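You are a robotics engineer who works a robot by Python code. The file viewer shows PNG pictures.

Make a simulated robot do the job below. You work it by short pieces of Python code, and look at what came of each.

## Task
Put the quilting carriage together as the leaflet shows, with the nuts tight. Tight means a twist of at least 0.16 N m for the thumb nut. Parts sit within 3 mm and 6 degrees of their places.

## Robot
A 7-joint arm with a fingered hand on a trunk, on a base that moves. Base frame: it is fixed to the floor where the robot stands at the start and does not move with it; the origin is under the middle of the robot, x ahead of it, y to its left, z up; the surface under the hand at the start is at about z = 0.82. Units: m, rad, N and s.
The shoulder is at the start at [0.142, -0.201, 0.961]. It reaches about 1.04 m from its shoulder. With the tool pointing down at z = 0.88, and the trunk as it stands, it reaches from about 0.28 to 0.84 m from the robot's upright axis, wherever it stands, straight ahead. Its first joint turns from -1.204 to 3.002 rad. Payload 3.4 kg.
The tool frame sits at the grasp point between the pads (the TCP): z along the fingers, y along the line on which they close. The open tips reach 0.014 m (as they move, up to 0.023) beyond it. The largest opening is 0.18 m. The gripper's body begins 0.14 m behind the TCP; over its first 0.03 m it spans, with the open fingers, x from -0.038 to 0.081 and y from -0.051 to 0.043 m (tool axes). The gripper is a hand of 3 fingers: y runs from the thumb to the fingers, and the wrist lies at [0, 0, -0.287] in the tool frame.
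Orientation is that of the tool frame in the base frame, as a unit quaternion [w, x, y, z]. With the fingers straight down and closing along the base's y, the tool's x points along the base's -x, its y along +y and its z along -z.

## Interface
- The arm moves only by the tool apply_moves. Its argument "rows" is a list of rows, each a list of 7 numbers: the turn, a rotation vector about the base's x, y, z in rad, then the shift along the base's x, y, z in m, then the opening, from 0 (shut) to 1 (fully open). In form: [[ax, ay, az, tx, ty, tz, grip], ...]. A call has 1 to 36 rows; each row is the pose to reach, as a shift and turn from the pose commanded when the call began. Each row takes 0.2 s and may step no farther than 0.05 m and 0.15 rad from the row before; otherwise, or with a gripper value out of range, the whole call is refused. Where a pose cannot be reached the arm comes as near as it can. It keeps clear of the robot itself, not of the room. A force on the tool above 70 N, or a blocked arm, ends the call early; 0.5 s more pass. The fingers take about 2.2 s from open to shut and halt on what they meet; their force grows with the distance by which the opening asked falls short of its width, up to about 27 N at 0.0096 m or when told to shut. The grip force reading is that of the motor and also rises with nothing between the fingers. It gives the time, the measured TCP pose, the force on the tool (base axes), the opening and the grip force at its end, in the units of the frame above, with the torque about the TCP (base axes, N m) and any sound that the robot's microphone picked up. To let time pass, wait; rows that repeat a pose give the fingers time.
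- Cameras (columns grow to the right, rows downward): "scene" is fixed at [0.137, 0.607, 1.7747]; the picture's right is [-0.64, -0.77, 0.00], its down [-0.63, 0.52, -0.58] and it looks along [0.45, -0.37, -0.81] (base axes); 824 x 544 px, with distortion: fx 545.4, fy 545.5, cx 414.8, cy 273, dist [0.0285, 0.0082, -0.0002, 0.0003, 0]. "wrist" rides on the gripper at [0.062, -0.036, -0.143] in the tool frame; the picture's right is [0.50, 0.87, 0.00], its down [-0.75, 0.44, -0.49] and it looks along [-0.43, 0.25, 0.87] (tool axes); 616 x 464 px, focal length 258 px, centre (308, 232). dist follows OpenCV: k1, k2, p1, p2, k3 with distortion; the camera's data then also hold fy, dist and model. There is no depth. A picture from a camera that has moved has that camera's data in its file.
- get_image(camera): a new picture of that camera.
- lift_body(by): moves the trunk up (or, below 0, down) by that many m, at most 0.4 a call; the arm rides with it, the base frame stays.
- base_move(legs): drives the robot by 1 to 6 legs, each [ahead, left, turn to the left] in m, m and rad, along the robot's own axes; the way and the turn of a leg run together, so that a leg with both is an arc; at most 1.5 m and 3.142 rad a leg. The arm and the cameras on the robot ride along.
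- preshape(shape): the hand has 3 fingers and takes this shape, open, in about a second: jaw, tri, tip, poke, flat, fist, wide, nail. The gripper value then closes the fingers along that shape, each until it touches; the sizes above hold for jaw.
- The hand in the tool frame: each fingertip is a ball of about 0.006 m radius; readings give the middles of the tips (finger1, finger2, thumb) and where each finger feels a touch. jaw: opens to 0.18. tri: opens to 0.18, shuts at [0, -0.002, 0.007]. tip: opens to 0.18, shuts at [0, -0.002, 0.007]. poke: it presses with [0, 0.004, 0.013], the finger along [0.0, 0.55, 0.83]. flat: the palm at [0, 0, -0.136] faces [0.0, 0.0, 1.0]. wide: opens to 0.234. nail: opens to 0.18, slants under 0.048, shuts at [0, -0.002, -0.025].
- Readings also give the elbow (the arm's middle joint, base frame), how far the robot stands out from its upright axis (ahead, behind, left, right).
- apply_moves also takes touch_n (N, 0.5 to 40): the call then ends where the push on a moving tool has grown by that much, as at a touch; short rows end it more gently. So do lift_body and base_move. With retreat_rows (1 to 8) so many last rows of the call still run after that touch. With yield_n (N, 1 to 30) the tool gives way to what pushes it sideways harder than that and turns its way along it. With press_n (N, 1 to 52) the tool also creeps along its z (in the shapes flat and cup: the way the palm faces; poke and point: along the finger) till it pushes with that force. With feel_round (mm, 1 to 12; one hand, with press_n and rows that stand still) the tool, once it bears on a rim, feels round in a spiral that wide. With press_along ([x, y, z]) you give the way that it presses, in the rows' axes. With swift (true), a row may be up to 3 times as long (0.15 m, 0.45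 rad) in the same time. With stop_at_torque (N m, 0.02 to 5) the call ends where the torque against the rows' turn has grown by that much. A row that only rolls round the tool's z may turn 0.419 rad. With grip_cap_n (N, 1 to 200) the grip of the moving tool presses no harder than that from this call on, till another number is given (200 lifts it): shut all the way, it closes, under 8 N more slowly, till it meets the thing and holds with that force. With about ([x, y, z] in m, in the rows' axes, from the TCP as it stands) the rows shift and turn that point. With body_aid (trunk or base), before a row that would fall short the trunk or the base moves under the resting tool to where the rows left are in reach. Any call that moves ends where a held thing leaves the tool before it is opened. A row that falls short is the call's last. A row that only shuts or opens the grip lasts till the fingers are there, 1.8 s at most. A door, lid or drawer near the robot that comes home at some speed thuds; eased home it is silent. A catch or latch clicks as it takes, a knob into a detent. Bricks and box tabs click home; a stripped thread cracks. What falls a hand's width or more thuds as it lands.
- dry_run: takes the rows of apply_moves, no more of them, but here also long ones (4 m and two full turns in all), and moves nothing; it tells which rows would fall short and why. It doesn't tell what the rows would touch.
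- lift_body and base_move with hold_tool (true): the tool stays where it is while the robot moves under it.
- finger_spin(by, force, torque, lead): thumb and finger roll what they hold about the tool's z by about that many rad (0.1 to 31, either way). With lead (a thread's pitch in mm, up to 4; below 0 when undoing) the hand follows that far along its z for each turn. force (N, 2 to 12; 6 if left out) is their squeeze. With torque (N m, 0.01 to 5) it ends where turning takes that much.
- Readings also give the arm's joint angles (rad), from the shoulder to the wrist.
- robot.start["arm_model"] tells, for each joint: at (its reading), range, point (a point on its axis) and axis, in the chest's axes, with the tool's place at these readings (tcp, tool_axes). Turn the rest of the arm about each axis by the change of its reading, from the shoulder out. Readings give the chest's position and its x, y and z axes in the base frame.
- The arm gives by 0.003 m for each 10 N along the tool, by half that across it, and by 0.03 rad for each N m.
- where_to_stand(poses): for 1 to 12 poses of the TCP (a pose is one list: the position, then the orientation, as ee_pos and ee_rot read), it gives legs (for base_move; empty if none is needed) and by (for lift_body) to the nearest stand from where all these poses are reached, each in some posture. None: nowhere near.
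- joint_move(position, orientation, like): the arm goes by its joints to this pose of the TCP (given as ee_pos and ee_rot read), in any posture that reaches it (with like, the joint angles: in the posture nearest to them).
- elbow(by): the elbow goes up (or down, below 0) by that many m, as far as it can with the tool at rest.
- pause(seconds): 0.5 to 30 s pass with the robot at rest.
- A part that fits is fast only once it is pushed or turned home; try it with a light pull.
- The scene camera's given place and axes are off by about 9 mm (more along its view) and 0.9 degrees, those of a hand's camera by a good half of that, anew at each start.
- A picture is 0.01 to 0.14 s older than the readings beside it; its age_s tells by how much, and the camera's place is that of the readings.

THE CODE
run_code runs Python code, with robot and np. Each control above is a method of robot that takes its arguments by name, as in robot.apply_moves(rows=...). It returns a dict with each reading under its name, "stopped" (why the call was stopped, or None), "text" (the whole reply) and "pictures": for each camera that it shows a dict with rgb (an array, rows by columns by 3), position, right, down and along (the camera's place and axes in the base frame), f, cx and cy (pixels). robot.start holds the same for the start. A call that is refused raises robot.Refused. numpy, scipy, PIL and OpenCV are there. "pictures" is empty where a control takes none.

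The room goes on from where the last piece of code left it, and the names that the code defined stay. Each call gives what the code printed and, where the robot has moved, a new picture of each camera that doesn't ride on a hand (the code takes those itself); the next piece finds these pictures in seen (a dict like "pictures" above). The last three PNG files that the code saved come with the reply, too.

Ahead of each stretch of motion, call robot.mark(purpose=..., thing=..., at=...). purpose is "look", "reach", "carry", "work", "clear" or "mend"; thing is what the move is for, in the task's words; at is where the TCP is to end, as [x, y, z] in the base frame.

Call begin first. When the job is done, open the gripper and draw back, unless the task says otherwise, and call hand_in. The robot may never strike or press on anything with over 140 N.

Request:
begin()

```text
The code runs in /workdir/runs/start0.
t: 0.0
ee_pos: [0.4355, -0.0882, 1.1085]
ee_rot: [0.0, 0.0, 1.0, 0.0]
force: [0.3, 0.1, -0.3]
wrist_torque: [0.04, 0.02, 0.03]
opening: 0.1798
grip_force: 0.1
shape: jaw
fingertips: [[0.0828, 0.048, 0.0072], [-0.0827, 0.0472, 0.0066], [0.0012, -0.0961, 0.0064]]
joint angles: [2.908, 0.592, -1.588, 1.581, -0.759, 2.009, 2.744]
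elbow: [0.3465, -0.3885, 1.229]
trunk travel left (down, up): [-0.075, 0.467]
robot x, y, heading: [-0.0018, 0.0004, -0.0]
stands out: [0.548, 0.255, 0.238, 0.465]
chest position: [0.1279, -0.0043, 0.9686]
chest axes: [[0.909, 0.0015, -0.4167], [0.0, 1.0, 0.0035], [0.4167, -0.0032, 0.909]]
at 0 s; pictures: scene
```

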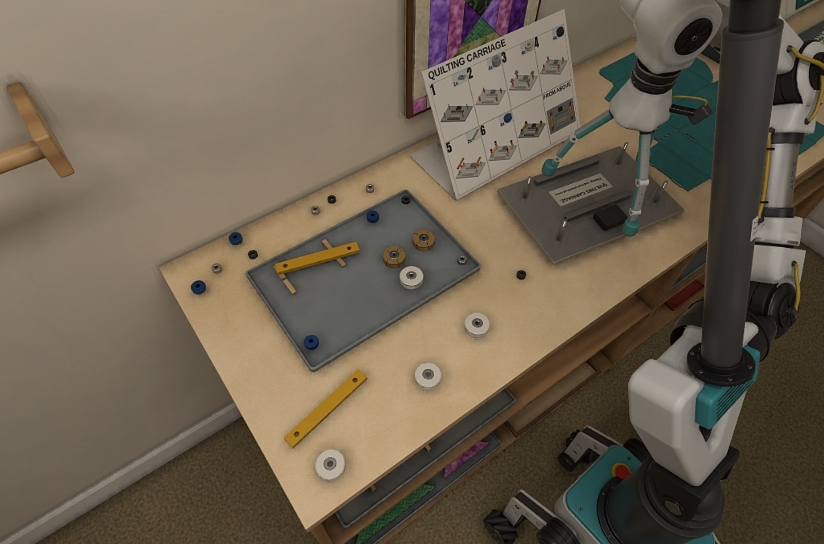

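```python
from PIL import Image
import cv2, json
print({k:(v if k not in('pictures',) else list(v.keys())) for k,v in robot.start.items() if k!='text'})
s=robot.get_image(camera='scene'); w=robot.get_image(camera='wrist')
print(s.keys()); print(w['text'])
S=s['pictures']['scene']; W=w['pictures']['wrist']
print({k:v for k,v in S.items() if k!='rgb'}); print({k:v for k,v in W.items() if k!='rgb'})
Image.fromarray(W['rgb']).resize((1232,928),Image.LANCZOS).save('w.png')
Image.fromarray(S['rgb'][0:210,400:600]).resize((1200,1260),Image.LANCZOS).save('leaf.png')
Image.fromarray(S['rgb'][150:500,150:550]).resize((1400,1225),Image.LANCZOS).save('parts.png')
```

```text
{'stopped': None, 't': 0.0, 'ee_pos': [0.4355, -0.0882, 1.1085], 'ee_rot': [0.0, 0.0, 1.0, 0.0], 'force': [0.3, 0.1, -0.3], 'wrist_torque': [0.04, 0.02, 0.03], 'opening': 0.1798, 'grip_force': 0.1, 'shape': 'jaw', 'fingertips': [[0.0828, 0.048, 0.0072], [-0.0827, 0.0472, 0.0066], [0.0012, -0.0961, 0.0064]], 'joint angles': [2.908, 0.592, -1.588, 1.581, -0.759, 2.009, 2.744], 'elbow': [0.3465, -0.3885, 1.229], 'trunk travel left (down, up)': [-0.075, 0.467], 'robot x, y, heading': [-0.0018, 0.0004, -0.0], 'stands out': [0.548, 0.255, 0.238, 0.465], 'chest position': [0.1279, -0.0043, 0.9686], 'chest axes': [[0.909, 0.0015, -0.4167], [0.0, 1.0, 0.0035], [0.4167, -0.0032, 0.909]], 'pictures': ['scene', 'wrist'], 'arm_model': {'at': [2.90754, 0.59132, -1.58825, 1.58074, -0.75852, 2.00905, 2.74331], 'range': [[-1.15192, 2.96706], [-0.40143, 2.56563], [-2.56563, 2.56563], [0.03491, 2.51327], [-2.86234, 2.86234], [-2.00713, 2.00713], [-3.00197, 3.00197]], 'point': [[0.0149, -0.1226, -0.0005], [0.0148, -0.1976, -0.0002], [0.0365, -0.2616, 0.0933], [0.0917, -0.3845, 0.3288], [0.114, -0.3069, 0.415], [0.0931, -0.079, 0.5168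], [0.1162, -0.0793, 0.4668]], 'axis': [[-0.0015, -1.0, 0.0032], [0.9739, -0.0022, -0.2271], [0.1877, -0.5552, 0.8103], [-0.9715, 0.0167, 0.2364], [0.1429, 0.837, 0.5282], [-0.8352, 0.3883, -0.3894], [0.4202, -0.0061, -0.9074]], 'slides': [False, False, False, False, False, False, False], 'tcp': [0.2138, -0.0807, 0.2561], 'tool_axes': [[-0.9074, 0.0005, -0.4202], [0.0031, 1.0, -0.0053], [0.4202, -0.0061, -0.9074]]}}
dict_keys(['stopped', 'text', 'taken', 'pictures'])
taken
{'position': array([0.137 , 0.607 , 1.7747]), 'right': array([-0.6371, -0.7708,  0.    ]), 'down': array([-0.6282,  0.5193, -0.5794]), 'along': array([ 0.4466, -0.3692, -0.815 ]), 'f': 545.4, 'cx': 414.8, 'cy': 273.0, 'fy': 545.5, 'dist': array([ 0.0285,  0.0082, -0.0002,  0.0003,  0.    ]), 'model': 'radial', 'age_s': 0.108}
{'position': array([ 0.3735, -0.1241,  1.2502]), 'right': array([-0.5004,  0.8658,  0.0022]), 'down': array([0.7543, 0.4347, 0.492 ]), 'along': array([ 0.425 ,  0.2479, -0.8707]), 'f': 258.4, 'cx': 308.0, 'cy': 232.0, 'age_s': 0.114}
at 0 s; pictures: w.png, leaf.png, parts.png
```

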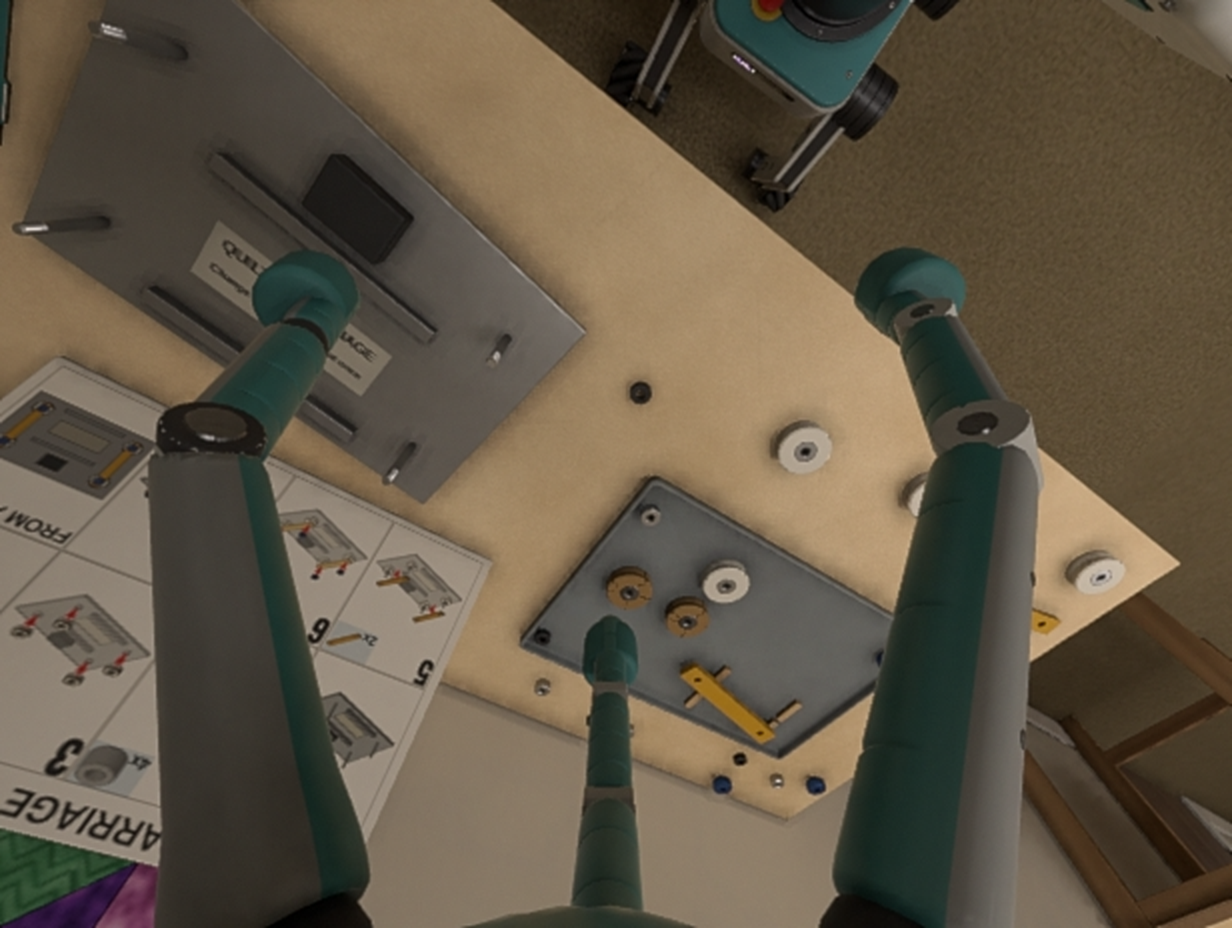

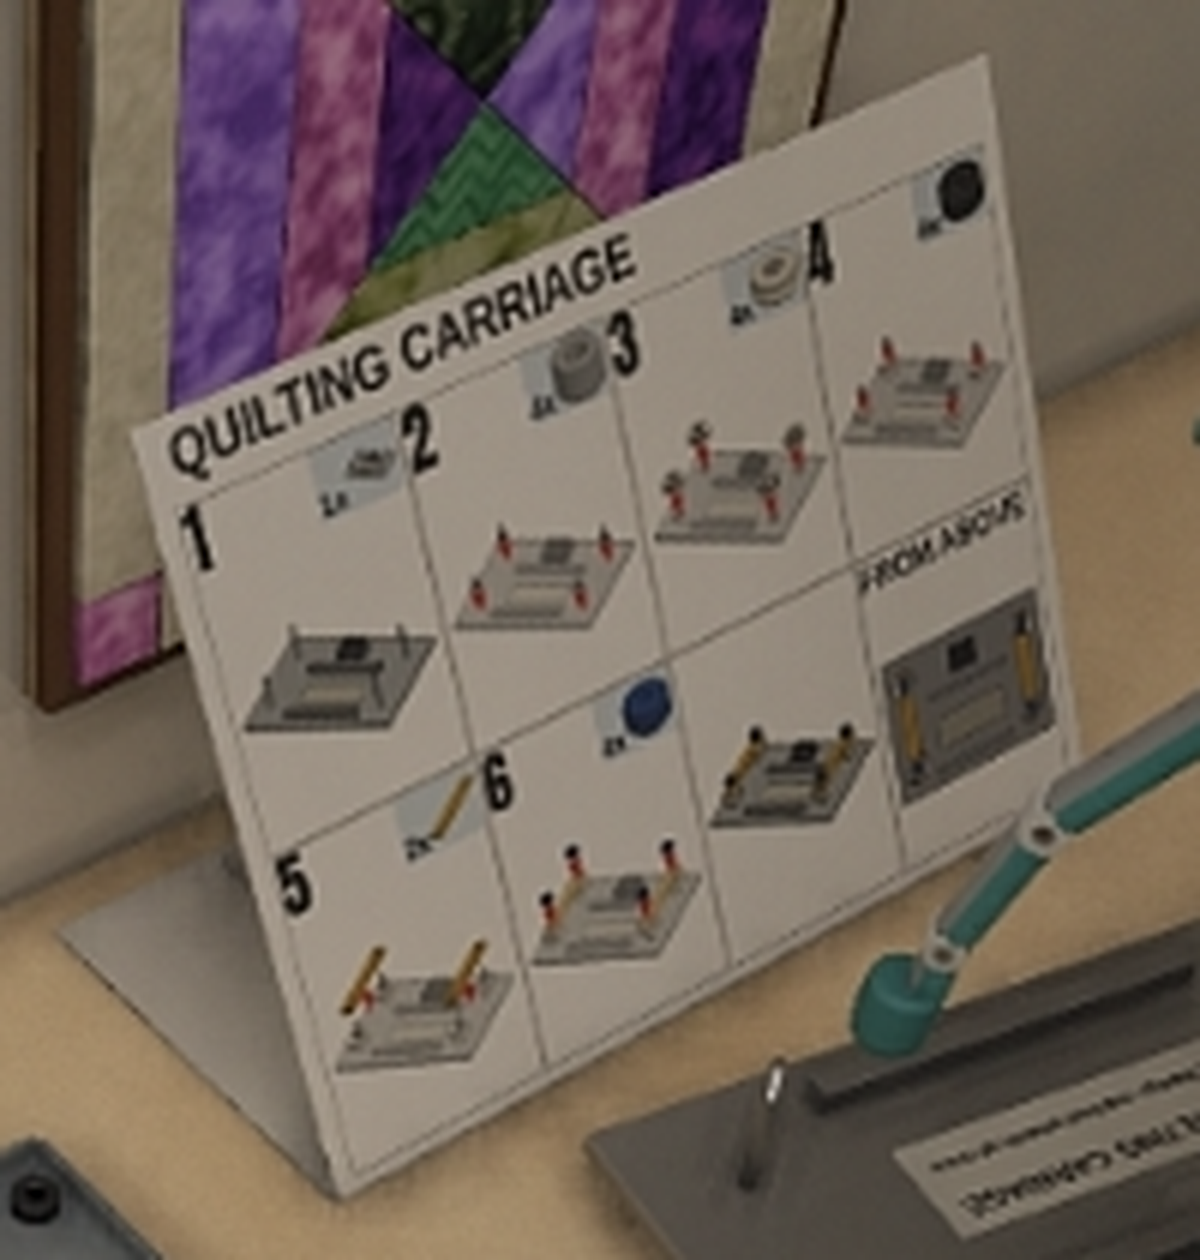

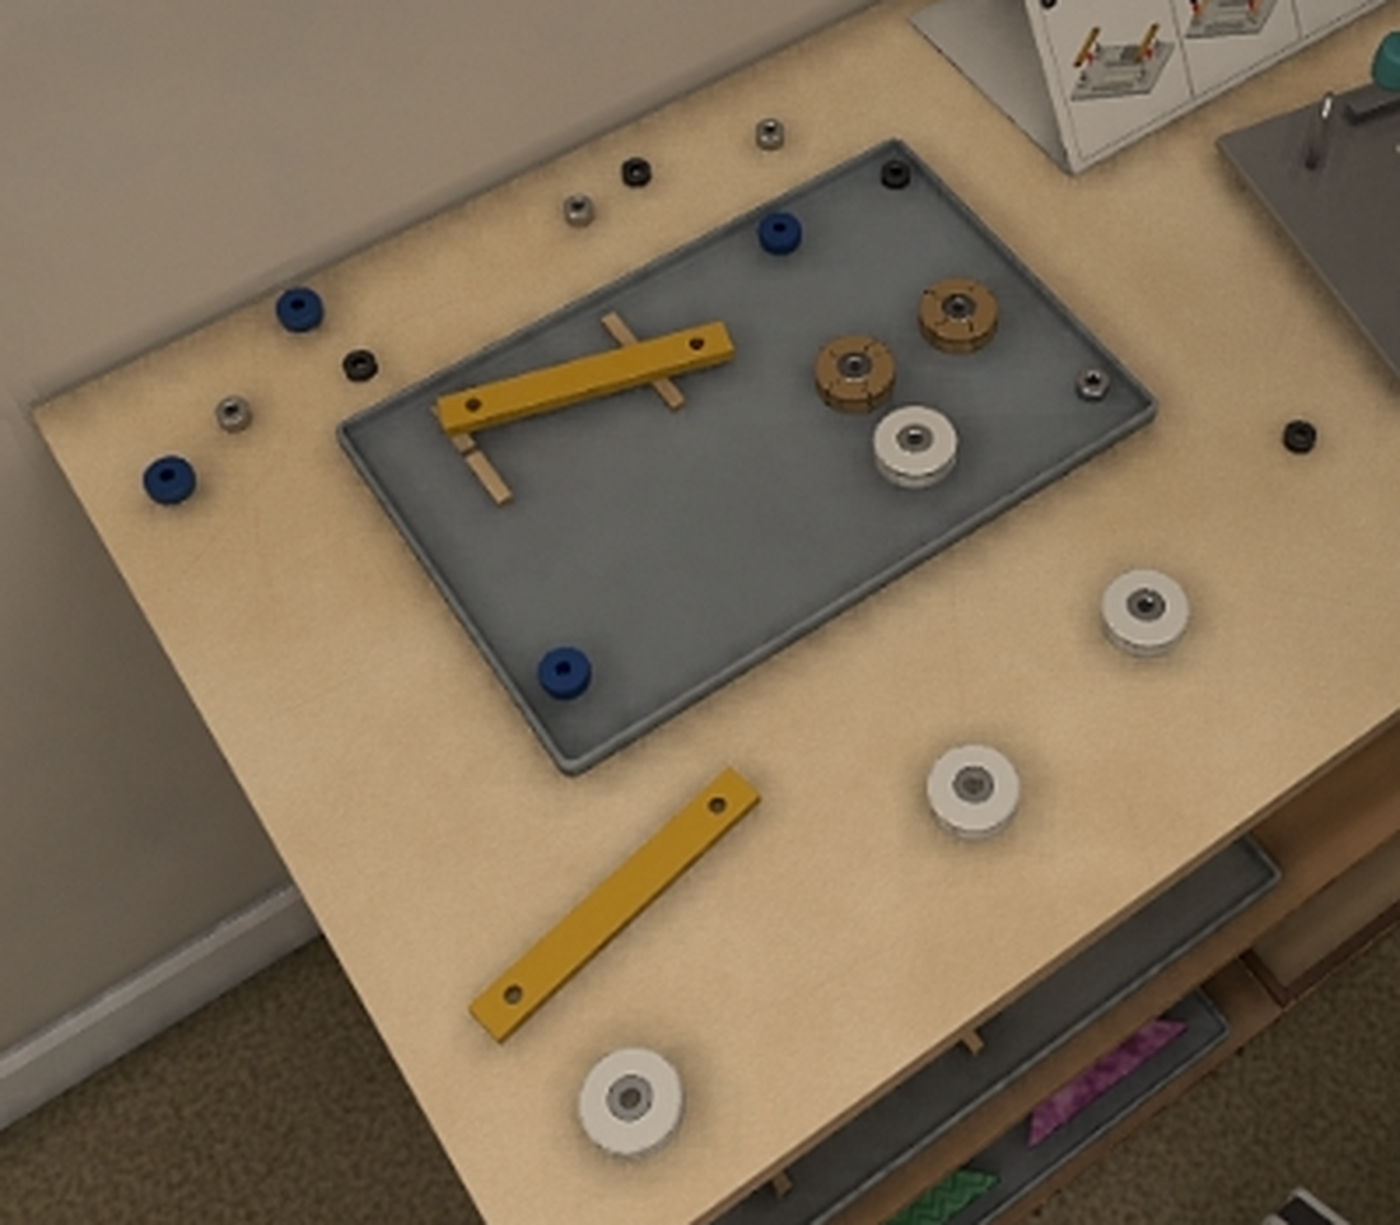

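```python
from scipy.spatial.transform import Rotation as Rot
def ray(C,u,v):
    fy=C.get('fy',C['f'])
    if 'dist' in C and C['dist'] is not None:
        K=np.array([[C['f'],0,C['cx']],[0,fy,C['cy']],[0,0,1]])
        x,y=cv2.undistortPoints(np.array([[[u,v]]],float),K,np.array(C['dist'],float))[0,0]
    else:
        x,y=(u-C['cx'])/C['f'],(v-C['cy'])/fy
    d=x*np.array(C['right'])+y*np.array(C['down'])+np.array(C['along'])
    return d/np.linalg.norm(d)
def onz(C,u,v,z):
    d=ray(C,u,v); p=np.array(C['position']); return p+d*(z-p[2])/d[2]
def proj(C,P):
    q=np.array(P)-np.array(C['position']); x=q@C['right']/(q@C['along']); y=q@C['down']/(q@C['along'])
    if 'dist' in C and C['dist'] is not None:
        k1,k2,p1,p2,k3=C['dist']; r2=x*x+y*y; k=1+k1*r2+k2*r2*r2+k3*r2**3
        x,y=x*k+2*p1*x*y+p2*(r2+2*x*x), y*k+p1*(r2+2*y*y)+2*p2*x*y
    return np.array([C['cx']+C['f']*x, C['cy']+C.get('fy',C['f'])*y])
def tri(obs):
    A=np.zeros((3,3));b=np.zeros(3)
    for C,u,v in obs:
        d=ray(C,u,v);M=np.eye(3)-np.outer(d,d);A+=M;b+=M@np.array(C['position'])
    P=np.linalg.solve(A,b)
    return P,[np.round(proj(C,P)-[u,v],1) for C,u,v in obs]
def crop(C,u0,v0,u1,v1,k,name,gain=1.0,grid=10):
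    from PIL import ImageDraw
    im=np.clip(C['rgb'][v0:v1,u0:u1].astype(float)*gain,0,255).astype(np.uint8)
    I=Image.fromarray(im).resize(((u1-u0)*k,(v1-v0)*k),Image.BICUBIC)
    if grid:
        d=ImageDraw.Draw(I)
        for u in range((u0//grid+1)*grid,u1,grid):
            x=(u-u0+0.5)*k; d.line([x,0,x,8],fill=(255,0,0)); d.text((x+2,8),str(u),fill=(255,0,0))
        for v in range((v0//grid+1)*grid,v1,grid):
            y=(v-v0+0.5)*k; d.line([0,y,8,y],fill=(255,0,0)); d.text((10,y-5),str(v),fill=(255,0,0))
    if name: I.save(name)
    return I
np.set_printoptions(precision=4,suppress=True,linewidth=150)
S0,W0=S,W
crop(S,490,130,700,275,7,'a.png',1.5)
crop(W,0,0,310,260,5,'b.png',1.5)
Image.fromarray(np.clip(W['rgb'][170:440,0:260]*1.5,0,255).astype(np.uint8)).rotate(180).resize((1300,1350),Image.LANCZOS).save('c.png')
```

```text
at 0 s; pictures: a.png, b.png, c.png
```

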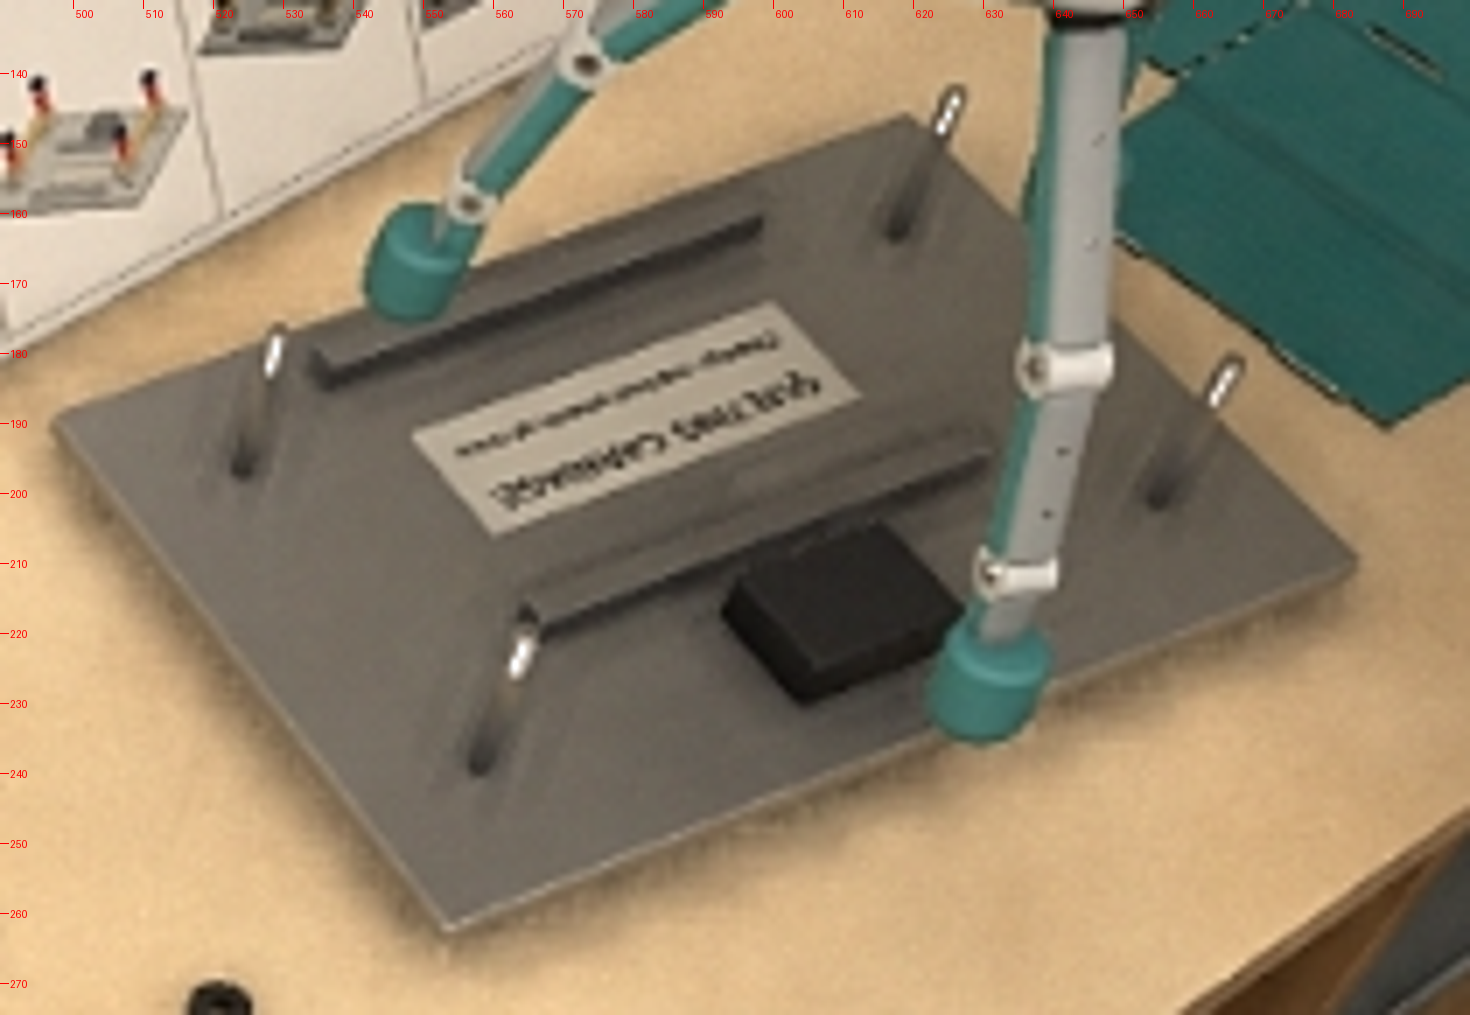

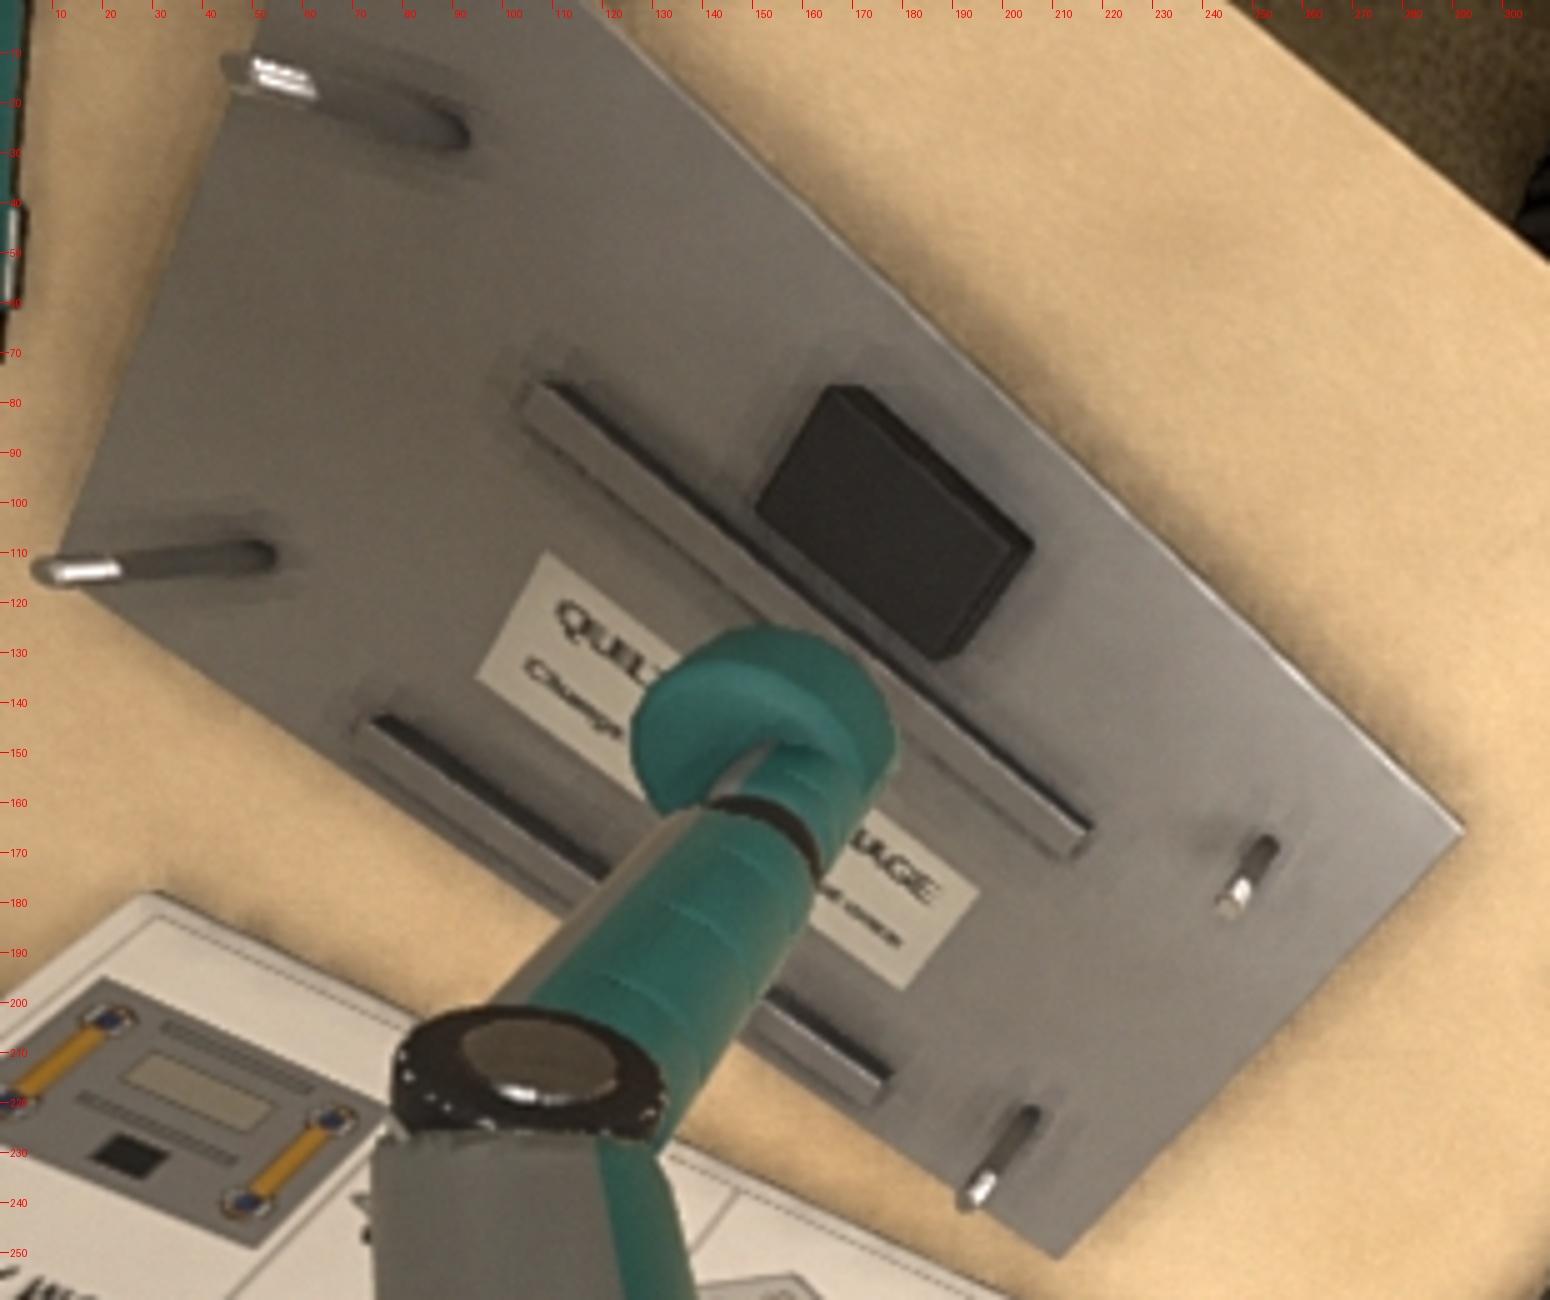

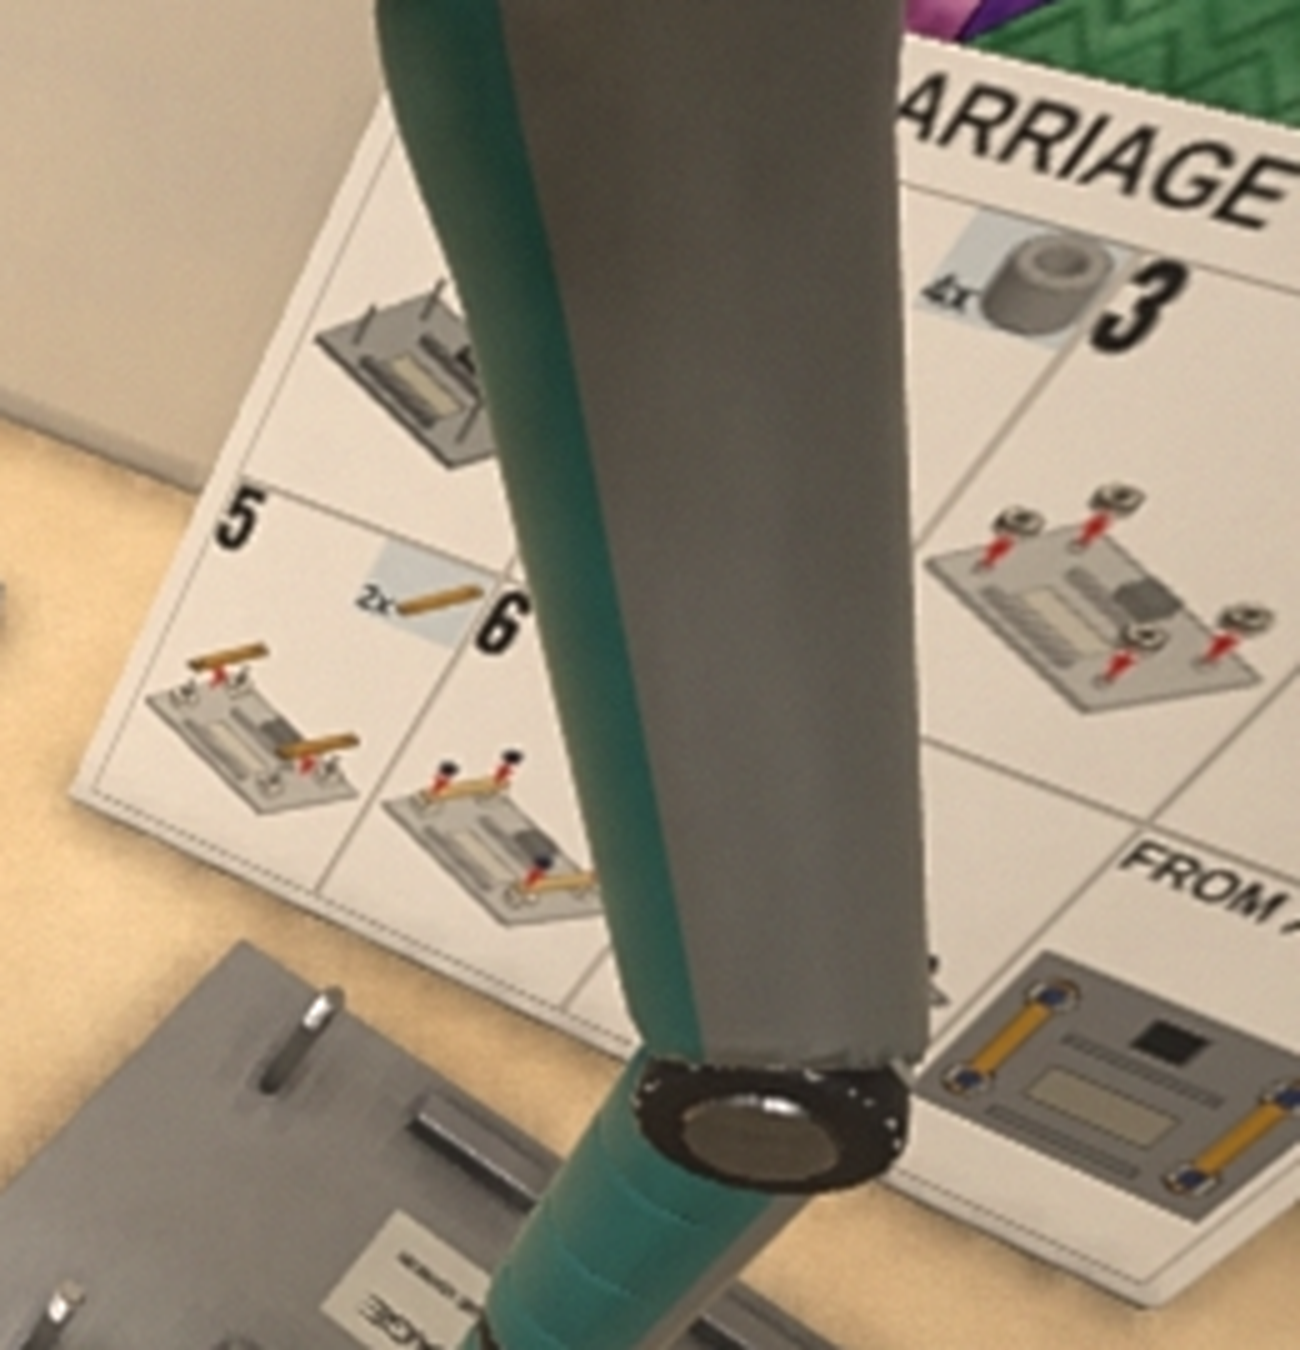

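```python
pts={'Ab':((557.9,238.8),(252.9,169.1)),'At':((564.6,216.9),(245.3,180.5)),
'Bb':((524.2,196.2),(205.5,222.9)),'Bt':((529.4,176.6),(193.1,239.9)),
'Cb':((617.6,162.4),(51.1,110.5)),'Ct':((626.1,142.8),(8.5,113.9)),
'Db':((654.8,200.5),(89.9,26.1)),'Dt':((665.8,181.2),(46.5,13.1)),
'pNL':((553.9,262.4),(292.5,165.5)),'pFL':((496.9,189.5),(210.9,251.1))}
for k,(a,b) in pts.items():
    print(k,*tri([(S0,*a),(W0,*b)]), onz(S0,*a,0.826), onz(W0,*b,0.826))
crop(S0,180,170,400,310,7,'a.png',1.3)
crop(S0,340,170,540,350,7,'b.png',1.3)
crop(W0,250,180,450,410,6,'c.png',1.3)
```

```text
Ab [ 0.5316 -0.143   0.8063] [array([0.7, 0.6]), array([-0.4,  1.1])] [ 0.5258 -0.1281  0.826 ] [ 0.5225 -0.1423  0.826 ]
At [ 0.5305 -0.1427  0.879 ] [array([1.5, 1.7]), array([-1.3,  3. ])] [ 0.5595 -0.1885  0.826 ] [ 0.5468 -0.1455  0.826 ]
Bb [ 0.6733 -0.1798  0.8061] [array([0.3, 0.5]), array([-0.4,  0.6])] [ 0.6638 -0.1644  0.826 ] [ 0.6584 -0.177   0.826 ]
Bt [ 0.6713 -0.1792  0.8726] [array([0.3, 0.7]), array([-0.7,  0.8])] [ 0.701  -0.2212  0.826 ] [ 0.7056 -0.1854  0.826 ]
Cb [ 0.6158 -0.4713  0.7818] [array([0.3, 0.4]), array([-0.4,  0.7])] [ 0.5958 -0.4241  0.826 ] [ 0.5916 -0.4381  0.826 ]
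Ct [ 0.6192 -0.4792  0.8417] [array([0.1, 0. ]), array([-0. ,  0.1])] [ 0.6275 -0.4976  0.826 ] [ 0.6286 -0.4927  0.826 ]
Db [ 0.4653 -0.4192  0.7979] [array([1.7, 0.5]), array([0.8, 3.7])] [ 0.4595 -0.3881  0.826 ] [ 0.4561 -0.4023  0.826 ]
Dt [ 0.4658 -0.425   0.8588] [array([1.8, 0.4]), array([1.3, 4.2])] [ 0.4811 -0.4602  0.826 ] [ 0.4697 -0.4519  0.826 ]
pNL [ 0.492  -0.0863  0.8061] [array([0.8, 0.7]), array([-0.5,  1.3])] [ 0.4871 -0.0722  0.826 ] [ 0.4845 -0.0883  0.826 ]
pFL [ 0.7346 -0.1487  0.801 ] [array([0.2, 0.4]), array([-0.3,  0.4])] [ 0.7206 -0.1301  0.826 ] [ 0.7132 -0.1471  0.826 ]
at 0 s; pictures: a.png, b.png, c.png
```

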